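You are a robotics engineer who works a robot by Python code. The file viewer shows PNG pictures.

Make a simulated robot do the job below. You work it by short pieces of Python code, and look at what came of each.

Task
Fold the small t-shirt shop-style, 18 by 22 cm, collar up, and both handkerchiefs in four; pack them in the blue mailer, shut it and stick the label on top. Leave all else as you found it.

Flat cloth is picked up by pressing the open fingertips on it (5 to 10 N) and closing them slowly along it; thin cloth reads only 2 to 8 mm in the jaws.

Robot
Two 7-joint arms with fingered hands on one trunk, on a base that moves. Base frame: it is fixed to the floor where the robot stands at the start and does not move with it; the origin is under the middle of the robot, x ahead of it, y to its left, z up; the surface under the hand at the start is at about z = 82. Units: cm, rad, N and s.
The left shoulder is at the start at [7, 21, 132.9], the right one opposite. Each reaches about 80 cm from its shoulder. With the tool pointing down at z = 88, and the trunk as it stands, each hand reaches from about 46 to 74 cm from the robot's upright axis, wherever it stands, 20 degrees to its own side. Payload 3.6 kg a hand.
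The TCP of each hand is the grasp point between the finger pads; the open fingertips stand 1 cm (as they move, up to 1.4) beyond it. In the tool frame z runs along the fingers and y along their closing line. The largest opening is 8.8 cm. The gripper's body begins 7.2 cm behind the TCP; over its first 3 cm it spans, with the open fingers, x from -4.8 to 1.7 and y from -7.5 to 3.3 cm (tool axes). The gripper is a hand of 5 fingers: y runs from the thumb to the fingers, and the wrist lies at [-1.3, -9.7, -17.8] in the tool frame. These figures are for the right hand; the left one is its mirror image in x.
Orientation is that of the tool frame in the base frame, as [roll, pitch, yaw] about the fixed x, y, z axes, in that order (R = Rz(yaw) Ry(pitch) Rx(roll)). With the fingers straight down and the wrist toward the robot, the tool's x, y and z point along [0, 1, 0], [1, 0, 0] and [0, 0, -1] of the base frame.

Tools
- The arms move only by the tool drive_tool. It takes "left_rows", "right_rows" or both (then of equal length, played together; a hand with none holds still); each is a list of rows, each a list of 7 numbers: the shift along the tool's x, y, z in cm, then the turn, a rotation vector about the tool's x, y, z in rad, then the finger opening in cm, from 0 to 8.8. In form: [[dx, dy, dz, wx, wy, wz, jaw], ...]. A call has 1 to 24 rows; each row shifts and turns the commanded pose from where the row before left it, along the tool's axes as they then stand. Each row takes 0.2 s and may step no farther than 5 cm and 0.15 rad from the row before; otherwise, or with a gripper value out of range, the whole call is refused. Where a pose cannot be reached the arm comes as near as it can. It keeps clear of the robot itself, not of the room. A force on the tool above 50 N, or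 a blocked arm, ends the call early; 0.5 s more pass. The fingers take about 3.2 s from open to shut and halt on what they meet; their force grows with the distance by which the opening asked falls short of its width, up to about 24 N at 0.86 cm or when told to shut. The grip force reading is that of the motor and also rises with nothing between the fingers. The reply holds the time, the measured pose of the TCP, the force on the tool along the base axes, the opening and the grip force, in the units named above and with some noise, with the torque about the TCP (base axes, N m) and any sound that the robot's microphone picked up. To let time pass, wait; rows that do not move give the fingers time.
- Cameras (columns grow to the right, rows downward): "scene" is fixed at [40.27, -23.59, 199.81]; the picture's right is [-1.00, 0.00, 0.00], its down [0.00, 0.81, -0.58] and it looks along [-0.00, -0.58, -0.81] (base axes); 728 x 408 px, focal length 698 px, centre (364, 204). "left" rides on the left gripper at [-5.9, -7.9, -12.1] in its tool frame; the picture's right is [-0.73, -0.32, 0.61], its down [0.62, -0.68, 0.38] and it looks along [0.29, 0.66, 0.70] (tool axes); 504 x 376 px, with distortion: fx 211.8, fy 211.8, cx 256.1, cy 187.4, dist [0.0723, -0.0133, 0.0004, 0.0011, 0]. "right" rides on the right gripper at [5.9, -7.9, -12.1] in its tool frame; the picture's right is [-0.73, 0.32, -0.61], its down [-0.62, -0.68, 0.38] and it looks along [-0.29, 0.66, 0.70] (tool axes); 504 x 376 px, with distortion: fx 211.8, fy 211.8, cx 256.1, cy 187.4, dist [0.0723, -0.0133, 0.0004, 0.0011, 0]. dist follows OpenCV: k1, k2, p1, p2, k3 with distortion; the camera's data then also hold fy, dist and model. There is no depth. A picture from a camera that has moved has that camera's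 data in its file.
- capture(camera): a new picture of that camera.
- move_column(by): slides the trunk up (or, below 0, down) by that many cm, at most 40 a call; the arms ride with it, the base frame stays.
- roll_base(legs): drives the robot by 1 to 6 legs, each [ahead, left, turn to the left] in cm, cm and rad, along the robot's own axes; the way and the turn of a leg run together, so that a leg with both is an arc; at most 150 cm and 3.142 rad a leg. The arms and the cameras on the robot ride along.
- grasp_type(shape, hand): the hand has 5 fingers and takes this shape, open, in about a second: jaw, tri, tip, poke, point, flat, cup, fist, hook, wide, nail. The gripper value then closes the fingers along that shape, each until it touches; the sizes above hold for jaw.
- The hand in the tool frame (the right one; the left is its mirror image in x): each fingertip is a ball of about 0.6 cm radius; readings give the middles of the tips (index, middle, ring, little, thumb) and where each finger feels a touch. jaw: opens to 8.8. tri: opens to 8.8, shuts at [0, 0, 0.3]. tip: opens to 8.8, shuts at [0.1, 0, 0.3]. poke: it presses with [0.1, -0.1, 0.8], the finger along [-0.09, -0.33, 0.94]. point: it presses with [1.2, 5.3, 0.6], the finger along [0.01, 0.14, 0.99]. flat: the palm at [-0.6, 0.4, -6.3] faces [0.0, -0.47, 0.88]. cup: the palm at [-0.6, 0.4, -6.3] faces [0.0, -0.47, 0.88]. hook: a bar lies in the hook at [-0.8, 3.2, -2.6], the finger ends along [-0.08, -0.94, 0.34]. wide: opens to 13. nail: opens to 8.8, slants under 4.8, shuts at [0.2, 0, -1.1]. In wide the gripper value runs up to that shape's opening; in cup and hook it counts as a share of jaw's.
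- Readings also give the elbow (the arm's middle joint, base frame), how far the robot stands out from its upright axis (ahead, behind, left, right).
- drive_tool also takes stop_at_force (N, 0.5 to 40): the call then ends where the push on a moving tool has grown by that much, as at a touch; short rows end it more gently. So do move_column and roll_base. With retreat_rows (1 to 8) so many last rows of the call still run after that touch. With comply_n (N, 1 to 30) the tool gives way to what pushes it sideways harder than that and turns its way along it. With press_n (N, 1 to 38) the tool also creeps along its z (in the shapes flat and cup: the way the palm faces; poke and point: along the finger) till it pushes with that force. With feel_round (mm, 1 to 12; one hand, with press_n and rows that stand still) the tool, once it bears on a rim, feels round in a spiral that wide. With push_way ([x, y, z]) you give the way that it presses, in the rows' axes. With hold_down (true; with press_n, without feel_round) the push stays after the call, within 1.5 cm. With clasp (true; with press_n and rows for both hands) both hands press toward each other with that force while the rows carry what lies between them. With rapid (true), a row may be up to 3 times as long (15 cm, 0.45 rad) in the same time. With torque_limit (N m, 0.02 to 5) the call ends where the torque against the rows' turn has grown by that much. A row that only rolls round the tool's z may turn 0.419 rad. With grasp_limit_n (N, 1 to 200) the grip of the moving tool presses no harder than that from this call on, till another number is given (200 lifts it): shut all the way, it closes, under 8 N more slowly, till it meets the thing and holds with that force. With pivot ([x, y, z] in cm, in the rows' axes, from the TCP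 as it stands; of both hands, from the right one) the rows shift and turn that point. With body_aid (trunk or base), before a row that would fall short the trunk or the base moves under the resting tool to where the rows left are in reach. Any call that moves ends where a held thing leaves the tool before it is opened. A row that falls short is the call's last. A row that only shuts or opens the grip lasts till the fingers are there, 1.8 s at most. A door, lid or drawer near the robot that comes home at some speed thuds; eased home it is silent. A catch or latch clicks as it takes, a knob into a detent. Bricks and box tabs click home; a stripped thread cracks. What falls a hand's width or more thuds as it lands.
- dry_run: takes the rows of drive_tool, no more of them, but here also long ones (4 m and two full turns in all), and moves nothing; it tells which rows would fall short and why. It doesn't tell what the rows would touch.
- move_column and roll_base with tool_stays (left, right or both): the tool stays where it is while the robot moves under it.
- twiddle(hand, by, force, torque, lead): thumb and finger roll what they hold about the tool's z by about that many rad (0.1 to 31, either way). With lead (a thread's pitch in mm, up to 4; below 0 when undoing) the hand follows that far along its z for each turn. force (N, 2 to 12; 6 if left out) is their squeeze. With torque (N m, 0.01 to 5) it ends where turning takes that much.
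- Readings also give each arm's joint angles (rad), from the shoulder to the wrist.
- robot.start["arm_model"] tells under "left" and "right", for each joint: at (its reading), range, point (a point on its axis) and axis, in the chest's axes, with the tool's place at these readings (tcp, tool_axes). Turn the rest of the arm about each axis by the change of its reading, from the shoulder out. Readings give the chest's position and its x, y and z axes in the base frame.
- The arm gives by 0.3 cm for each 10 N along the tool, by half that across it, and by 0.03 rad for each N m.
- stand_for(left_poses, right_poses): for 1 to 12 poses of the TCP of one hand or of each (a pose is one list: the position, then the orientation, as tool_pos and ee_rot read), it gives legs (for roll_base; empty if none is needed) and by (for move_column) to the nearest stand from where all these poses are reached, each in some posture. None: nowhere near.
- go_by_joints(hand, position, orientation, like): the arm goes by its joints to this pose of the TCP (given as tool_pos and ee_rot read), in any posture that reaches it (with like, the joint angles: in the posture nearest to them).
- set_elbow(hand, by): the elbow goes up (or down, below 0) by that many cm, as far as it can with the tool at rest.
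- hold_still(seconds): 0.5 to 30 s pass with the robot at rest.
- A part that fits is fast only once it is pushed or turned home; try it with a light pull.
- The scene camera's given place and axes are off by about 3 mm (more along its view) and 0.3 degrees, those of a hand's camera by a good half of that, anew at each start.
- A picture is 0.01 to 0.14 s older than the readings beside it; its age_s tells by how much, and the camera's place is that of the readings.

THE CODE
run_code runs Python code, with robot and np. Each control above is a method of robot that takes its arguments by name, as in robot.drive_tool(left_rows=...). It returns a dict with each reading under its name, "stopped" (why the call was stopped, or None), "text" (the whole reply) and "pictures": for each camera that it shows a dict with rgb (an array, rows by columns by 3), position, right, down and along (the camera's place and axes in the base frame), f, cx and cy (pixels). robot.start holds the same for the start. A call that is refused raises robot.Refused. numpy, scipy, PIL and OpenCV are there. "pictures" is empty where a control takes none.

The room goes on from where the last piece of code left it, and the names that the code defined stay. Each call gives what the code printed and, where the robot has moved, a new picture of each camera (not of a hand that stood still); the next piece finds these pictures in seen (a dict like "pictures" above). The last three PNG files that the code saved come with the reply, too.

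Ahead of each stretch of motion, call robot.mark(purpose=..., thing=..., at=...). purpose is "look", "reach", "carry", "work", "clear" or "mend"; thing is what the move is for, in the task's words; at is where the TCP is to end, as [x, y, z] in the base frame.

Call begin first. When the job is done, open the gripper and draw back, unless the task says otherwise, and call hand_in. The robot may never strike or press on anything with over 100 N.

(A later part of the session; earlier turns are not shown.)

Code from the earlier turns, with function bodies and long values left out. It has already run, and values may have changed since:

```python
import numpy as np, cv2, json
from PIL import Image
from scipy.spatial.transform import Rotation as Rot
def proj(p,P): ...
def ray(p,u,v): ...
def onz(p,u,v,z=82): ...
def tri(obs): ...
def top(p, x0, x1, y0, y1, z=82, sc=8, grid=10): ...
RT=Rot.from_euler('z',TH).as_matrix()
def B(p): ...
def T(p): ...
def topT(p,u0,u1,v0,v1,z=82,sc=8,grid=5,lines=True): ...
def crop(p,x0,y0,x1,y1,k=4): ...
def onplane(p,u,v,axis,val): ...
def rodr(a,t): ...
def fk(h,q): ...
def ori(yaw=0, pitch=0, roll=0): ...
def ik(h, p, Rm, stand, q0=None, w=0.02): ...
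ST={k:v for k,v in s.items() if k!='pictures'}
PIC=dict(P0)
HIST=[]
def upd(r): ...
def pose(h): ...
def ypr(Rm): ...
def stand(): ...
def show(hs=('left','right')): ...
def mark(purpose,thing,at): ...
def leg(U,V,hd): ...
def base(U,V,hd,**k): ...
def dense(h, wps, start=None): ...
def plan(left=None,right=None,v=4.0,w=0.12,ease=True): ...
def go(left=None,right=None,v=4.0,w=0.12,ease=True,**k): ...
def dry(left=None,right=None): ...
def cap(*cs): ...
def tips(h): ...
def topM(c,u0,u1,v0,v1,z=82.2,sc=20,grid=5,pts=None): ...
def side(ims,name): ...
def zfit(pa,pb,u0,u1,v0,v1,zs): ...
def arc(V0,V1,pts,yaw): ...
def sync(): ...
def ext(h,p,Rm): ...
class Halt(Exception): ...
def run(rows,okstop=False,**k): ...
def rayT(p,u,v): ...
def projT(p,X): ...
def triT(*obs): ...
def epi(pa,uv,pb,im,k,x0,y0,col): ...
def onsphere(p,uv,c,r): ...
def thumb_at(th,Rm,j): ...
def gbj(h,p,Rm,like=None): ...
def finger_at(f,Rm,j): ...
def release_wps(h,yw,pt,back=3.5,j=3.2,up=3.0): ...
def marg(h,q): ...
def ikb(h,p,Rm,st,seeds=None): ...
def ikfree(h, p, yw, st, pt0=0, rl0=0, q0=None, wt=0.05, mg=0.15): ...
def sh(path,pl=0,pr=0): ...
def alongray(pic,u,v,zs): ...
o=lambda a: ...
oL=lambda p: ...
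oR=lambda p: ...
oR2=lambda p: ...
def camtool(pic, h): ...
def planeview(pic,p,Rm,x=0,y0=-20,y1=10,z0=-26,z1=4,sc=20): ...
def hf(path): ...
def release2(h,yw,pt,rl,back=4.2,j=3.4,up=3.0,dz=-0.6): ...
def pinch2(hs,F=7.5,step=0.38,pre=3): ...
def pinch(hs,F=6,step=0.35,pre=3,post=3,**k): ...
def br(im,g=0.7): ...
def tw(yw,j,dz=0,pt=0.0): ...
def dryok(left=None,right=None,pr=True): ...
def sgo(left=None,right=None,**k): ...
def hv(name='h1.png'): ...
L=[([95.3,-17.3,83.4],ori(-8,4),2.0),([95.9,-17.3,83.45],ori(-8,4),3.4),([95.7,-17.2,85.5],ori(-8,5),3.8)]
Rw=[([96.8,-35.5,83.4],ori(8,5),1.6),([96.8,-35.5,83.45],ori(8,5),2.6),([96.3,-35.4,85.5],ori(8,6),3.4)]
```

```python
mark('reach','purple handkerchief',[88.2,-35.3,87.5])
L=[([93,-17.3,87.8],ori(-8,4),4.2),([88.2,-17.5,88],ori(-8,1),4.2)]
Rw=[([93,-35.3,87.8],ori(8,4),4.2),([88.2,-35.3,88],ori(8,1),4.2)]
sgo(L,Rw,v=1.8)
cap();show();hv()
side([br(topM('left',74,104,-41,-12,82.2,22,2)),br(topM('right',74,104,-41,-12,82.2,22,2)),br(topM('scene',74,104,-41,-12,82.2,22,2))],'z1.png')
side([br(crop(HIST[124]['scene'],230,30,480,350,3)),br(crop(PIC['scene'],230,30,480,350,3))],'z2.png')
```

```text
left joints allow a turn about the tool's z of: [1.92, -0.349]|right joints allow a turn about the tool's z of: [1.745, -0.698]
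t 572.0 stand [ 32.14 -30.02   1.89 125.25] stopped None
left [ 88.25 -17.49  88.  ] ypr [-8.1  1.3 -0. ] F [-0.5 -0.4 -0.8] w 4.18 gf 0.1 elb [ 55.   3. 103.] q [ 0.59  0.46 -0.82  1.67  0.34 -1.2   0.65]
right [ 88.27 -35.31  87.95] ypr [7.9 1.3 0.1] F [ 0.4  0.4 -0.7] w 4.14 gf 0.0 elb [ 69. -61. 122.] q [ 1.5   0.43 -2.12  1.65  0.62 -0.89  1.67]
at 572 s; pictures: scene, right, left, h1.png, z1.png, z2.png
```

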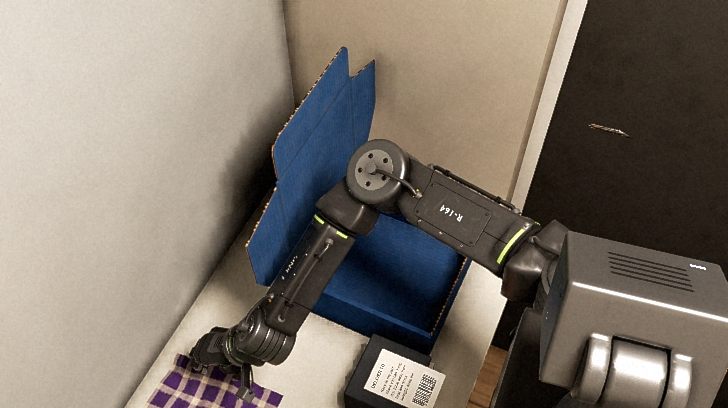

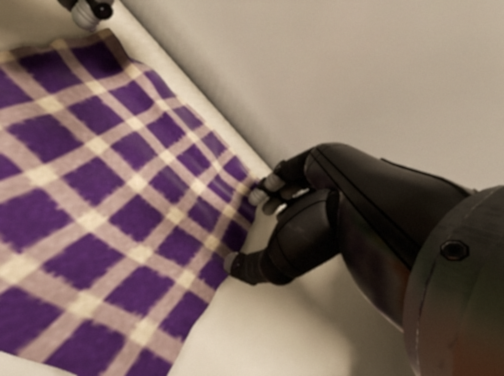

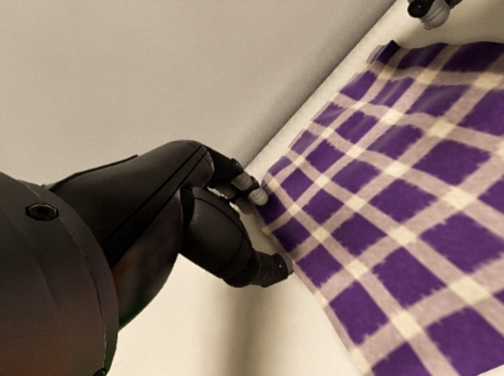

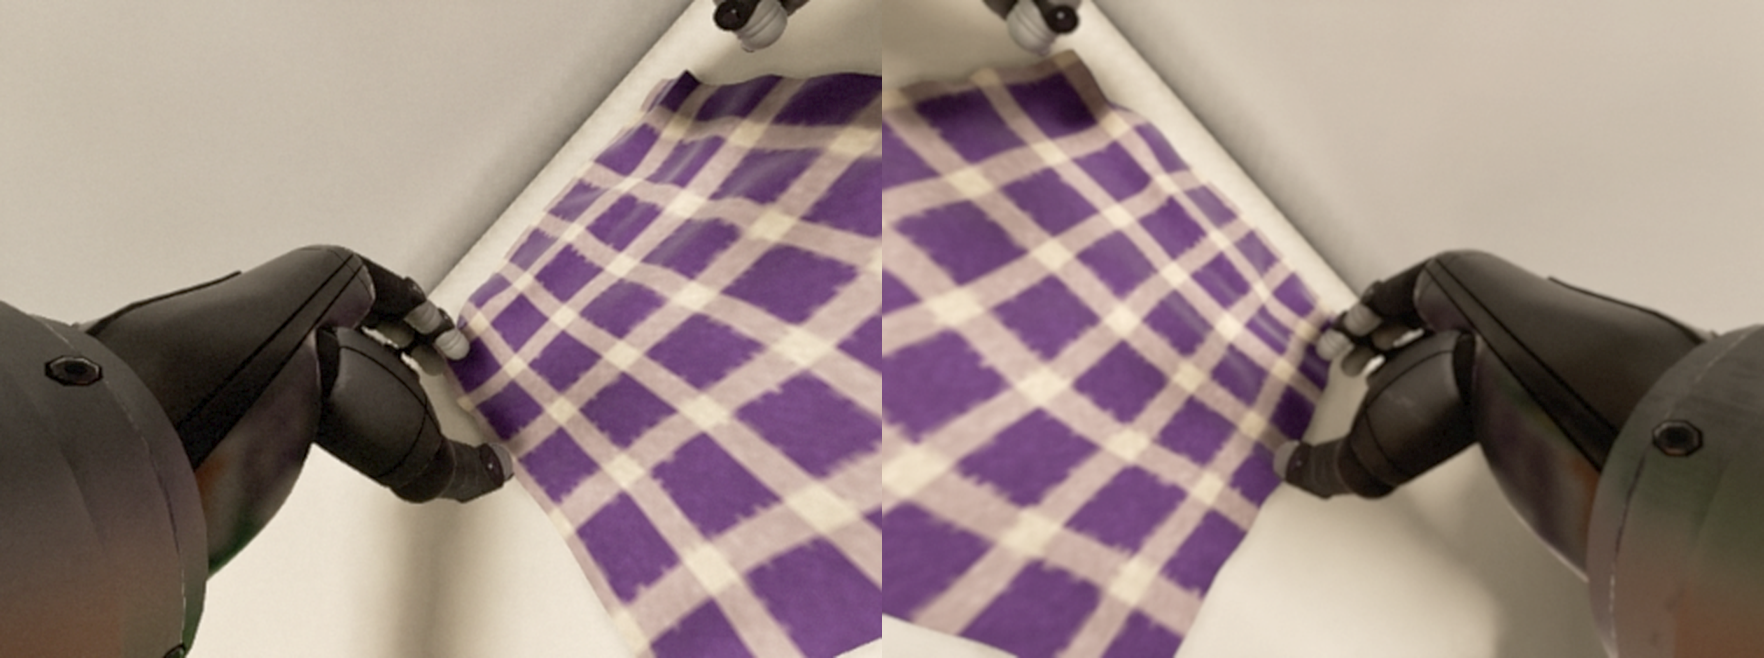

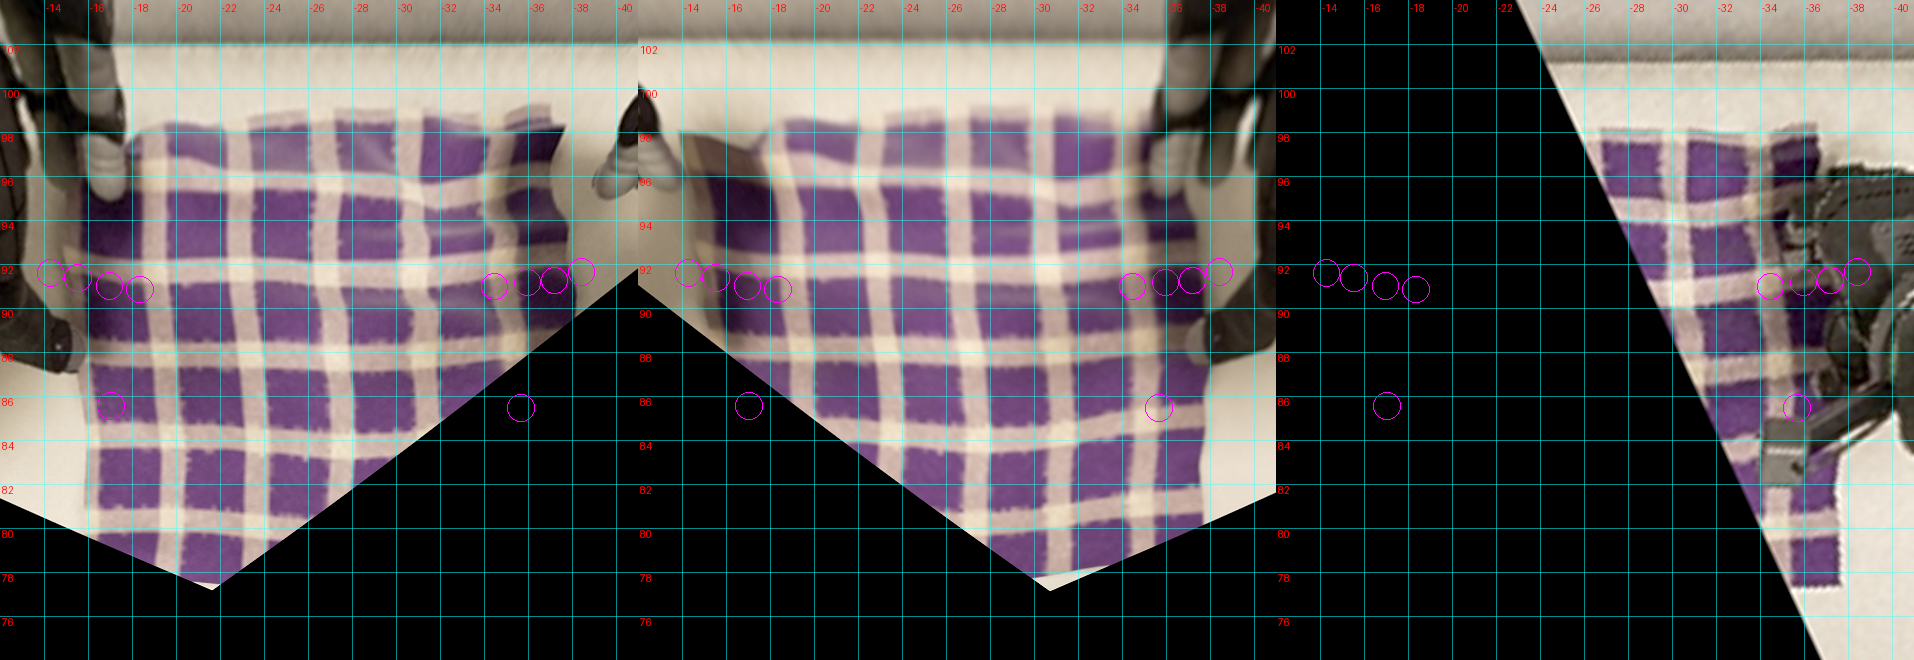

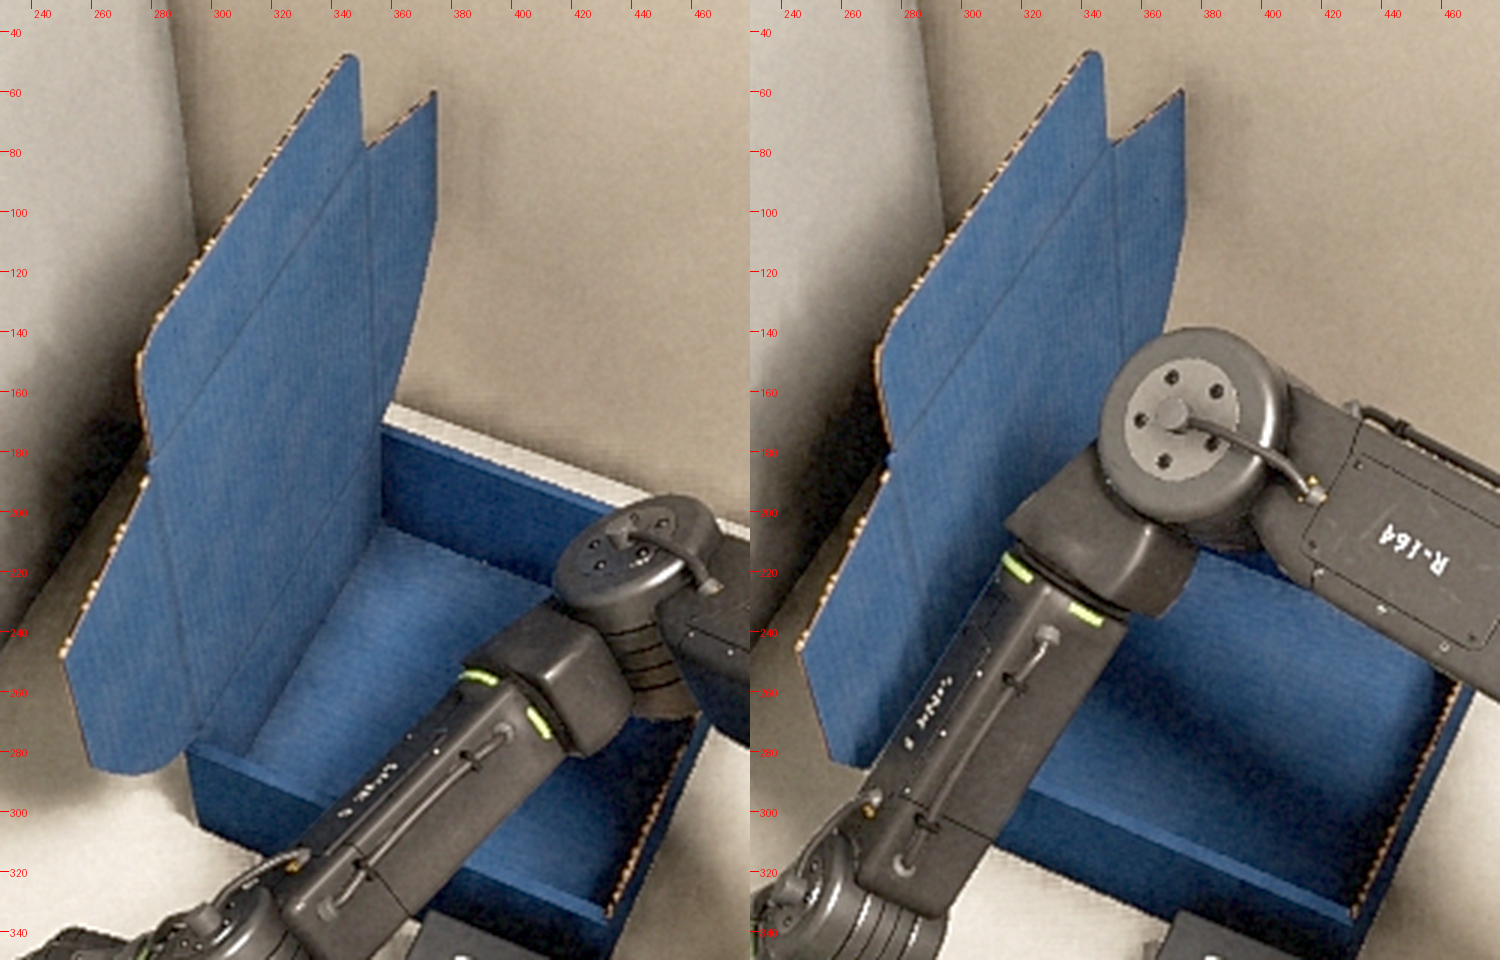

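```python
mark('reach','purple handkerchief',[88.8,-35.5,83.0])
go([([88.3,-17.6,83.35],ori(-6,0),4.2)],[([88.75,-35.5,83.35],ori(8,0),4.2)],v=1.6)
pinch(['left','right'],F=7,step=.33,pre=3,post=3,grasp_limit_n=17)
mark('work','purple handkerchief',[91.5,-35.2,94])
pl,Rl=pose('left');pr,Rr=pose('right')
go([(pl+[0,-.15,1.0],Rl,0),(pl+[0,-.25,3.0],ori(-6,3),0)],[(pr+[0,.15,1.0],Rr,0),(pr+[0,.25,3.0],ori(8,3),0)],v=.8,okstop=True)
cap();show();hv()
```

```text
left joints allow a turn about the tool's z of: [1.745, -0.524]|right joints allow a turn about the tool's z of: [1.571, -0.698]
left joints allow a turn about the tool's z of: [1.745, -0.524]|right joints allow a turn about the tool's z of: [1.571, -0.698]
t 578.0 stand [ 32.14 -30.02   1.89 125.22] stopped None
left [ 88.24 -17.69  82.98] ypr [-6.1  0.3 -0.2] F [-1.2 -0.8  7.5] w 0.86 gf 17.2 elb [ 55.   2. 102.] q [ 0.55  0.41 -0.84  1.52  0.28 -1.09  0.67]
right [ 88.72 -35.51  82.96] ypr [ 8.   0.3 -0.1] F [ 1.1 -0.2  7.9] w 0.62 gf 16.9 elb [ 69. -59. 118.] q [ 1.39  0.38 -2.14  1.49  0.57 -0.81  1.67]
[[-0.45, 1.11, 0.25], [0.88, 1.19, 0.36], [2.23, 0.7, 0.13], [3.57, 0.83, -1.04], [-0.12, 0.07, -0.08]]
[[0.51, 0.87, 0.27], [-0.94, 0.79, 0.17], [-2.3, 0.43, 0.12], [-3.54, 0.55, -1.08], [0.07, -0.25, -0.04]]
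left joints allow a turn about the tool's z of: [1.92, -0.349]|right joints allow a turn about the tool's z of: [1.745, -0.873]
t 579.5 stand [ 32.14 -30.02   1.89 125.21] stopped None
left [ 88.24 -17.92  85.6 ] ypr [-6.1  2.7  0.3] F [-0.6 -1.1 -1. ] w 0.81 gf 16.4 elb [ 55.   2. 102.] q [ 0.55  0.43 -0.83  1.62  0.25 -1.14  0.69]
right [ 88.68 -35.28  85.6 ] ypr [8.  2.4 0.1] F [ 0.6  0.1 -1. ] w 0.46 gf 17.0 elb [ 69. -60. 120.] q [ 1.43  0.42 -2.11  1.59  0.54 -0.87  1.69]
at 580 s; pictures: scene, right, left, h1.png
```

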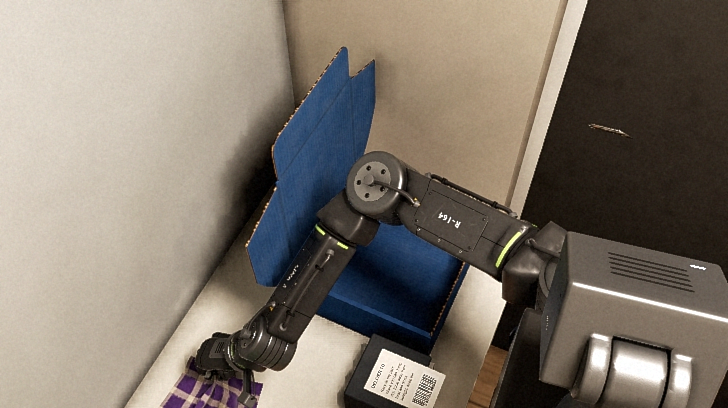

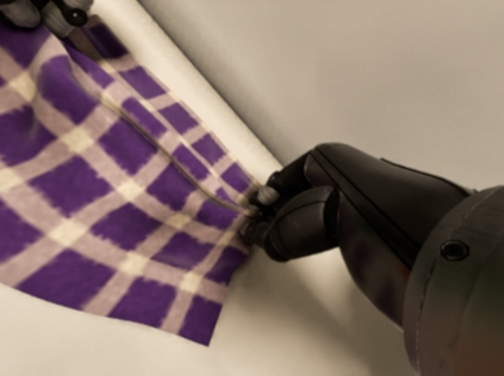

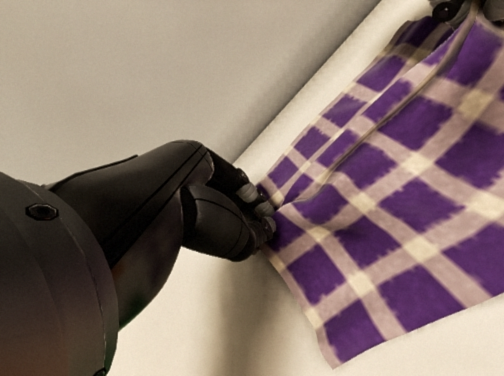

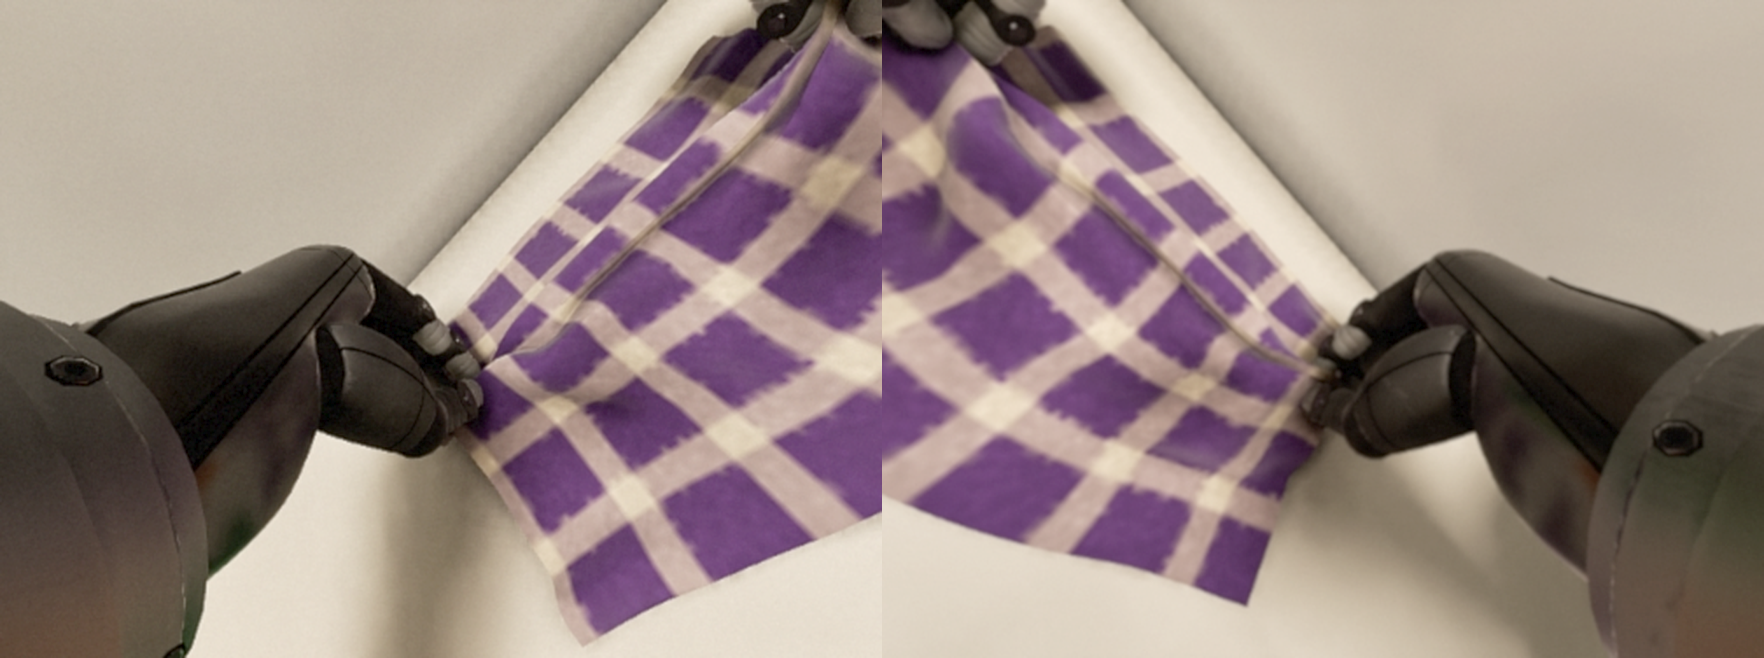

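```python
L=[([89.3,-17.8,90],ori(-7,10),0),([91.0,-17.6,94.5],ori(-8,20),0)]
Rw=[([89.5,-35.35,90],ori(8,10),0),([91.0,-35.45,94.5],ori(8,20),0)]
sgo(L,Rw,v=1.3,okstop=True)
cap();show();hv()
br(crop(PIC['scene'],130,310,290,408,6)).save('z1.png')
```

```text
left joints allow a turn about the tool's z of: [3.491, -0.873]|right joints allow a turn about the tool's z of: [1.571, -6.283]
t 586.2 stand [ 32.14 -30.02   1.89 125.27] stopped None
left [ 91.03 -17.57  94.44] ypr [-7.9 19.7  0.1] F [ 0.2 -1.  -0.7] w 0.81 gf 16.6 elb [ 54.   5. 103.] q [ 0.55  0.5  -0.77  1.81  0.12 -1.04  0.74]
right [ 90.98 -35.42  94.44] ypr [ 8.  19.9 -0.1] F [-0.8  0.3 -0.6] w 0.35 gf 17.2 elb [ 68. -63. 122.] q [ 1.52  0.52 -2.07  1.8   0.23 -1.05  1.86]
at 586 s; pictures: scene, right, left, h1.png, z1.png
```

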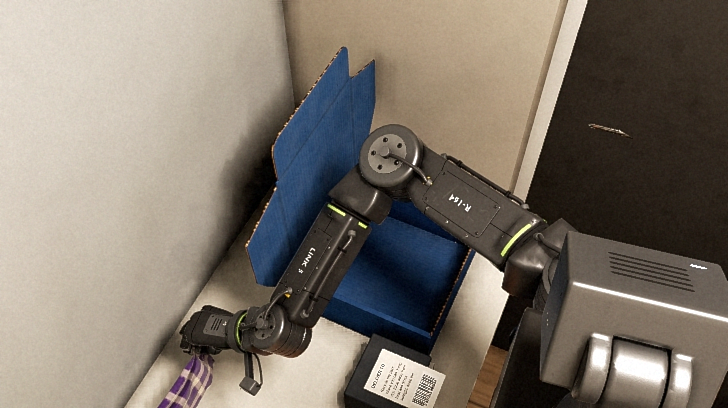

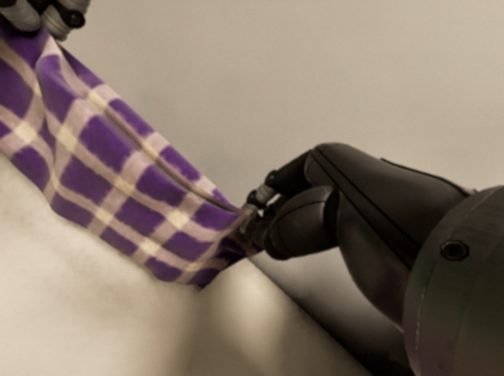

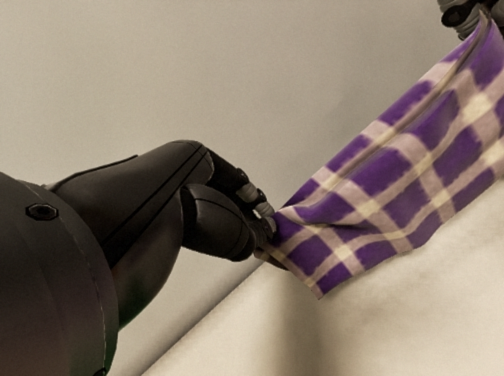

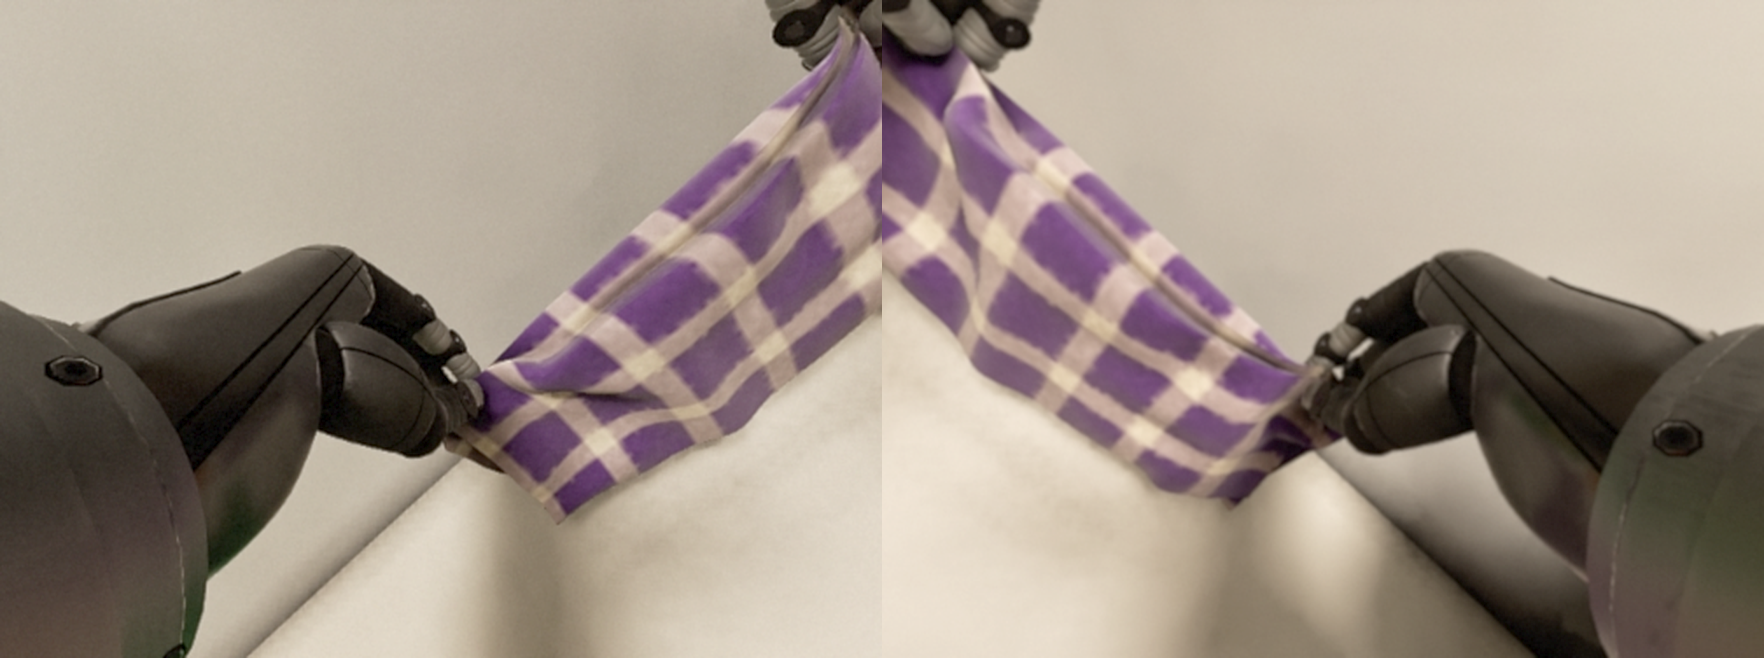

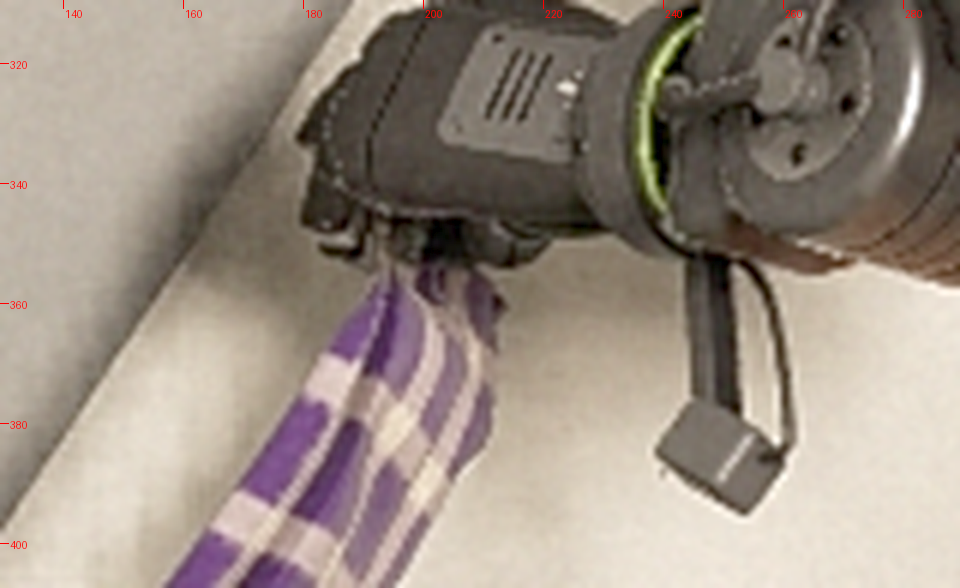

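```python
def histpose(i,h):
    p=HIST[i][h]
    sx=1 if h=='right' else -1
    rt=np.array([-0.73,0.32,-0.61]) if h=='right' else np.array([-0.73,-0.32,0.61])
    dn=np.array([-0.62,-0.68,0.38]) if h=='right' else np.array([0.62,-0.68,0.38])
    al=np.array([-0.29*sx,0.66,0.70])
    Rb=Rot.align_vectors([p['right'],p['down'],p['along']],[rt,dn,al])[0].as_matrix()
    pos=np.array(p['position'])-Rb@np.array([5.9*sx,-7.9,-12.1])
    Rm=RT.T@Rb
    return T(pos).round(1),ypr(Rm).round(0),T(pos+Rb@np.array([-1.3*sx,-9.7,-17.8])).round(1)
for i in range(108,115): print(i,histpose(i,'left'),histpose(i,'right'))
```

```text
108 (array([89.1, -8.3, 83. ]), array([-10.,   1.,  -0.]), array([ 79.5,  -5.2, 100.6])) (array([ 87.2, -23.1,  82.8]), array([10.,  1.,  0.]), array([ 77.6, -26.2, 100.4]))
109 (array([ 80. , -16.3,  93.9]), array([-6.,  8.,  0.]), array([ 68.3, -13.7, 110.3])) (array([ 80.1, -33.6,  93.9]), array([ 5.,  8., -0.]), array([ 68.3, -35.9, 110.2]))
110 (array([ 88. , -16.3,  87.2]), array([-6., 24.,  0.]), array([ 72.1, -13.4,  99.5])) (array([ 88.1, -33.7,  87.1]), array([ 5., 24.,  0.]), array([ 72.2, -36.4,  99.4]))
111 (array([ 83.8, -16.4,  83.8]), array([-6., 24.,  0.]), array([ 67.9, -13.5,  96.2])) (array([ 83.9, -33.6,  83.6]), array([ 5., 24.,  0.]), array([ 68. , -36.3,  96. ]))
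112 (array([ 80.8, -16.5,  86.8]), array([-6., 12.,  0.]), array([ 67.8, -13.9, 102.2])) (array([ 80.4, -33.4,  86.6]), array([ 5., 12., -0.]), array([ 67.4, -35.9, 102. ]))
113 (array([82.1, -9.5, 92. ]), array([-35.,   3.,  -0.]), array([ 74.2,  -2.3, 109.3])) (array([ 86.1, -33.5,  82.9]), array([ 1., -0.,  0.]), array([ 76.4, -34.9, 100.7]))
114 (array([82.1, -9.4, 92. ]), array([-35.,   3.,  -0.]), array([ 74.2,  -2.3, 109.3])) (array([ 86.1, -33.5,  82.9]), array([ 1., -0.,  0.]), array([ 76.4, -34.9, 100.7]))
at 586 s; pictures: none, as the robot has not moved
```

```python
mark('work','purple handkerchief',[82.5,-33.9,83.8])
L=[([91.5,-16.6,92.2],ori(-7,24),0),([88.5,-16.1,89.0],ori(-6,24),0),([85.3,-16.05,86.0],ori(-6,24),0),([82.5,-16.05,83.8],ori(-6,24),0)]
Rw=[([91.5,-34.45,92.2],ori(6,24),0),([88.5,-33.95,89.0],ori(5,24),0),([85.3,-33.9,86.0],ori(5,24),0),([82.5,-33.9,83.8],ori(5,24),0)]
sgo(L,Rw,v=1.3,okstop=True)
cap();show()
a=[br(Image.fromarray(PIC[c]['rgb'])) for c in('left','right')]
mark('clear','purple handkerchief',[79,-33.9,86.8])
WL=release2('left',-6,24,0,back=3.6,j=3.4);WR=release2('right',5,24,0,back=3.6,j=3.4)
go(WL[:1],WR[:1],v=.3,okstop=True)
go(WL[1:],WR[1:],v=[.35,1.2,1.5],okstop=True)
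cap();show();hv();side(a,'z0.png')
side([br(topM('left',74,98,-41,-10,82.5,22,2)),br(topM('right',74,98,-41,-10,82.5,22,2))],'z1.png')
```

```text
left joints allow a turn about the tool's z of: [1.571, -1.222]|right joints allow a turn about the tool's z of: [0.175, -5.236]
t 589.5 stand [ 32.14 -30.02   1.89 125.28] stopped None
left [ 82.54 -16.08  83.77] ypr [-6.1 24.3 -0.2] F [ 0.6 -1.3 -0.4] w 0.81 gf 17.3 elb [44.  5. 98.] q [ 0.12  0.53 -0.71  1.85 -0.32 -0.78  0.96]
right [ 82.54 -33.91  83.79] ypr [ 5.1 24.2 -0. ] F [0.2 0.8 0.1] w 0.33 gf 17.3 elb [ 66. -61. 112.] q [ 1.16  0.44 -2.1   1.79 -0.16 -1.32  2.05]
left joints allow a turn about the tool's z of: [1.571, -1.222]|right joints allow a turn about the tool's z of: [0.175, -5.411]
left joints allow a turn about the tool's z of: [4.363, -0.873]|right joints allow a turn about the tool's z of: [1.047, -6.283]
t 592.5 stand [ 32.14 -30.02   1.89 125.24] stopped None
left [ 79.32 -16.24  86.38] ypr [-5.7 11.7  0.1] F [-0.1 -0.4 -1.7] w 3.48 gf 0.1 elb [ 45.   7. 100.] q [ 0.21  0.59 -0.75  2.03 -0.02 -1.11  0.84]
right [ 79.31 -33.75  86.45] ypr [ 5.  12.   0.1] F [ 0.5 -0.2 -0.8] w 3.5 gf 0.1 elb [ 67. -62. 115.] q [ 1.26  0.49 -2.04  1.97  0.14 -1.32  1.93]
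at 593 s; pictures: scene, right, left, h1.png, z0.png, z1.png
```

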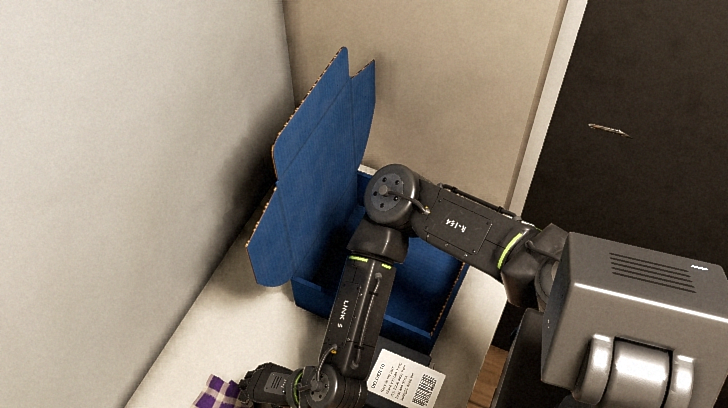

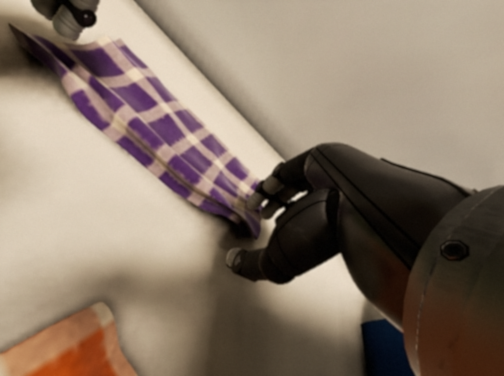

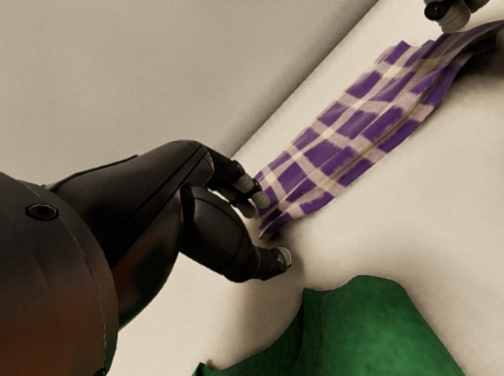

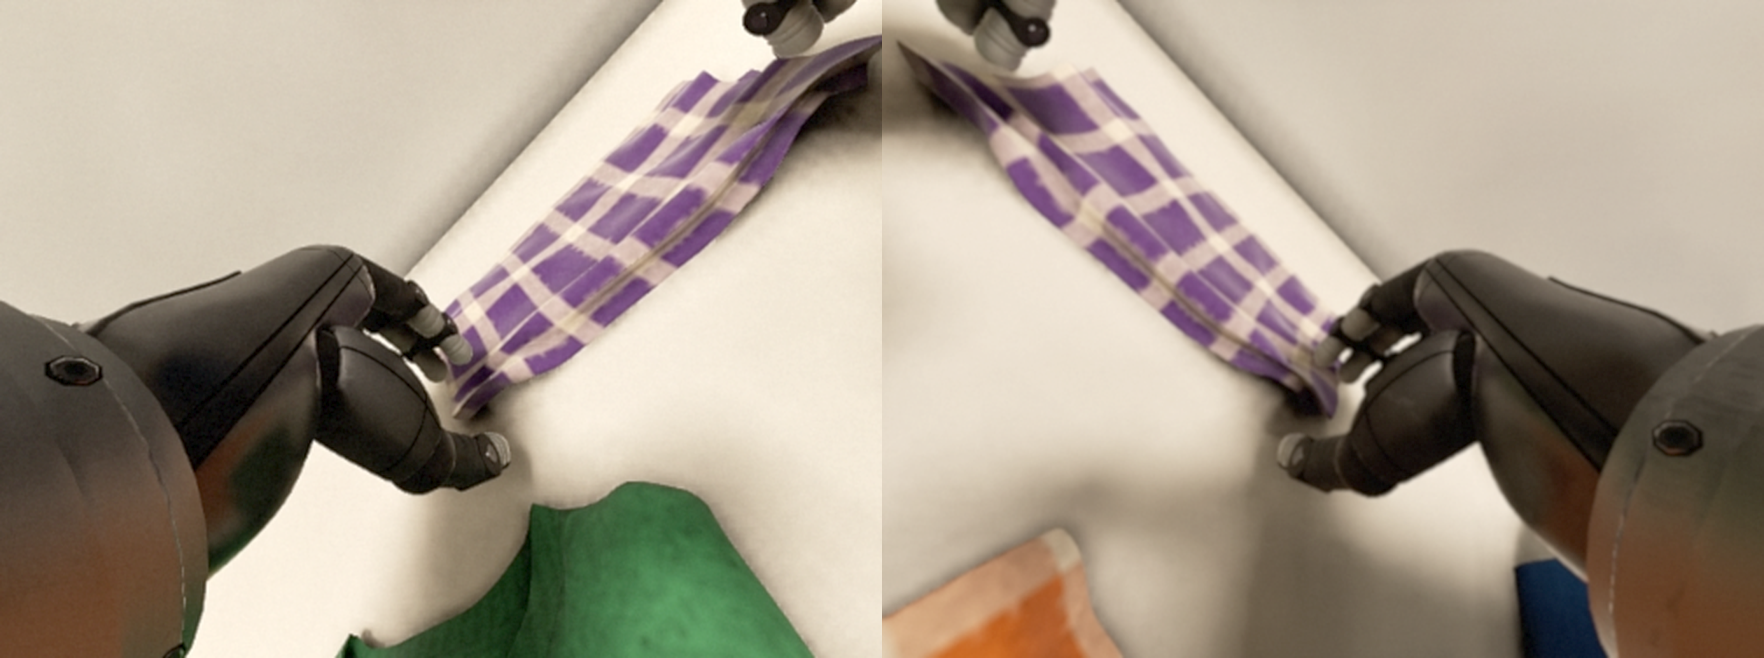

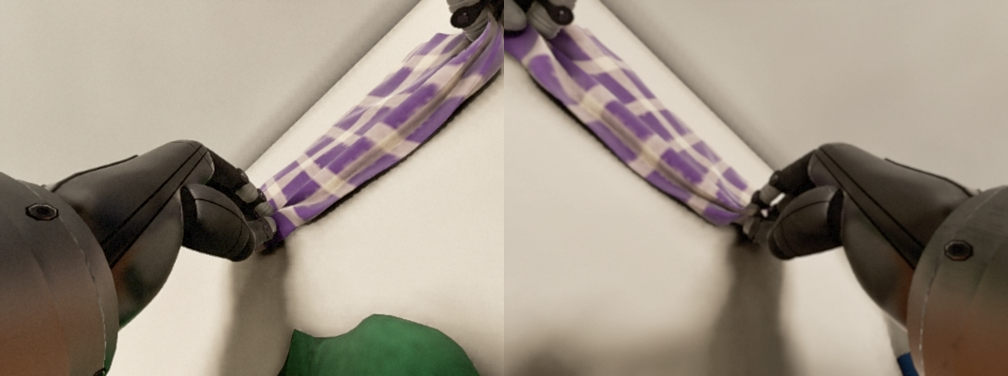

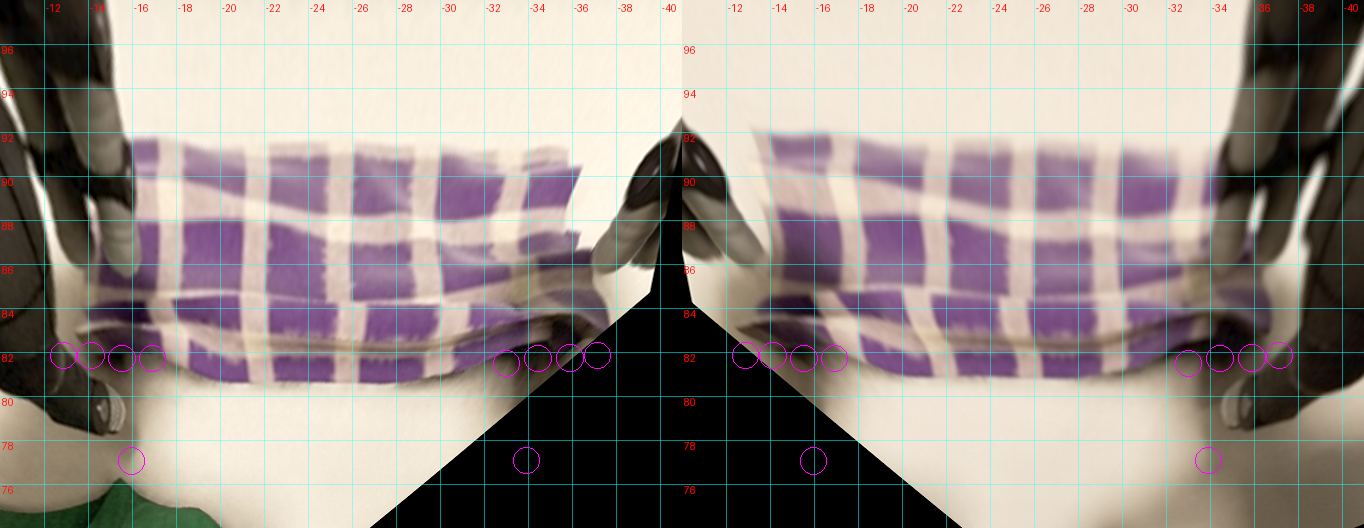

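```python
mark('reach','purple handkerchief',[85.7,-24.9,83.6])
L=[([81.5,-16.5,89],ori(-30,6),4.2),([84.5,-18,89.5],ori(-70,0),5.0),([85.6,-20.5,88.5],ori(-88,-.5),5.6)]
Rw=[([79,-35,89],ori(6,15),3.6),([78.5,-37.5,92],ori(7,18),3.6),([78.5,-38.5,93],ori(8,20),3.6)]
sgo(L,Rw,v=2.2,w=.14)
cap();show();hv()
side([br(topM('left',74,98,-41,-10,82.7,22,2)),br(topM('right',74,98,-41,-10,82.7,22,2)),br(topM('scene',74,98,-41,-24,82.7,22,2))],'z1.png')
```

```text
left joints allow a turn about the tool's z of: [0.698, -1.571]|right joints allow a turn about the tool's z of: [0.0, -1.396]
t 595.5 stand [ 32.14 -30.02   1.89 125.27] stopped None
left [ 85.64 -20.56  88.56] ypr [-88.2  -0.5  -0.2] F [-0.4  0.4 -0.6] w 5.5 gf 0.1 elb [ 61.   4. 109.] q [ 0.89  0.47 -1.03  1.28  1.49 -1.2  -1.04]
right [ 78.57 -38.46  92.99] ypr [ 8.  19.7 -0.1] F [-0.4  0.3 -0.8] w 3.59 gf 0.0 elb [ 65. -68. 119.] q [ 1.37  0.71 -2.08  2.23 -0.01 -1.36  1.89]
at 596 s; pictures: scene, right, left, h1.png, z1.png
```

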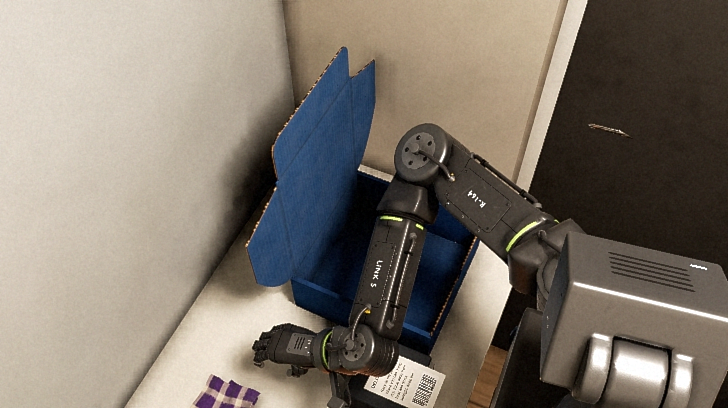

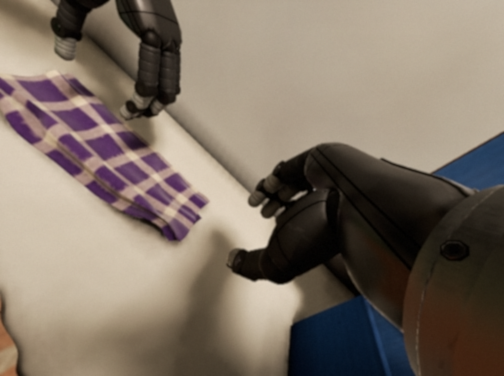

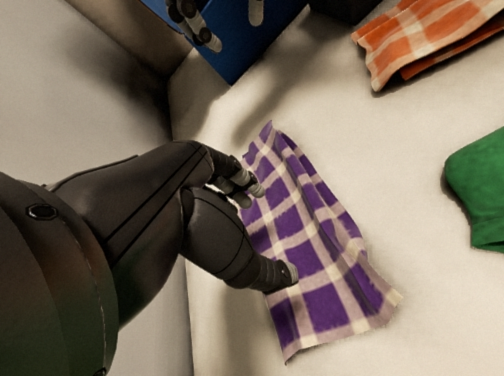

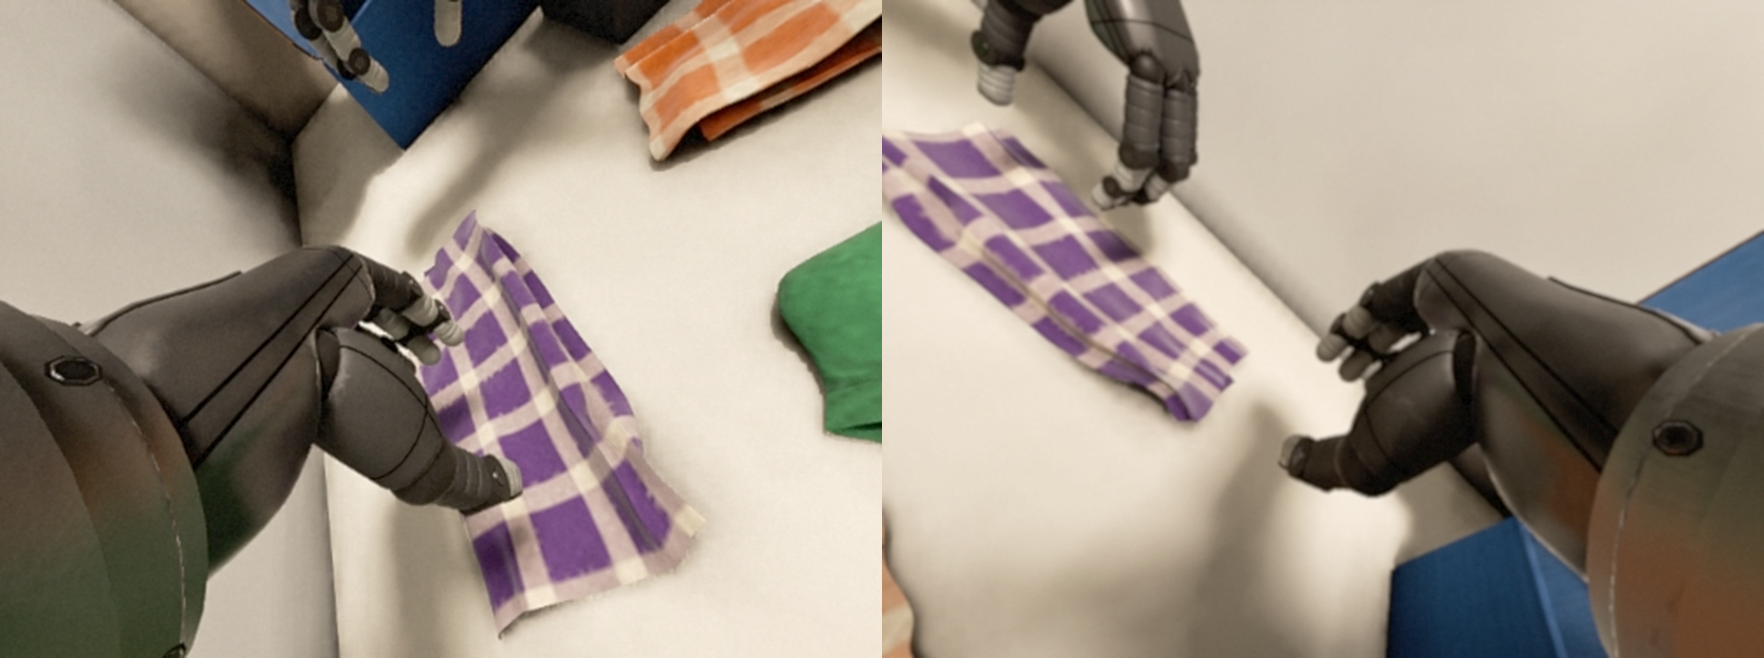

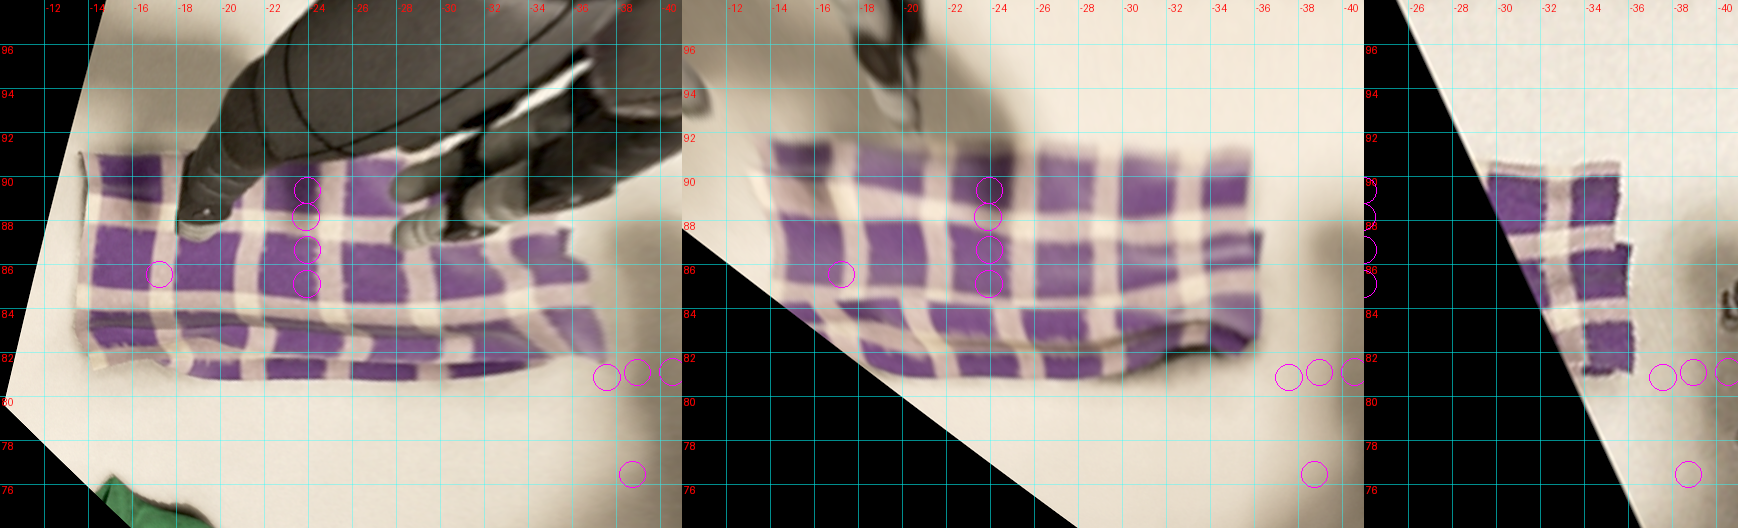

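```python
side([br(crop(PIC['right'],140,175,225,250,10)),br(crop(PIC['scene'],190,368,266,408,12))],'z1.png')
side([br(crop(HIST[-2]['left'],370,0,504,110,7)),br(crop(HIST[-4]['right'],150,190,280,300,7))],'z2.png')
```

```text
at 596 s; pictures: z1.png, z2.png
```

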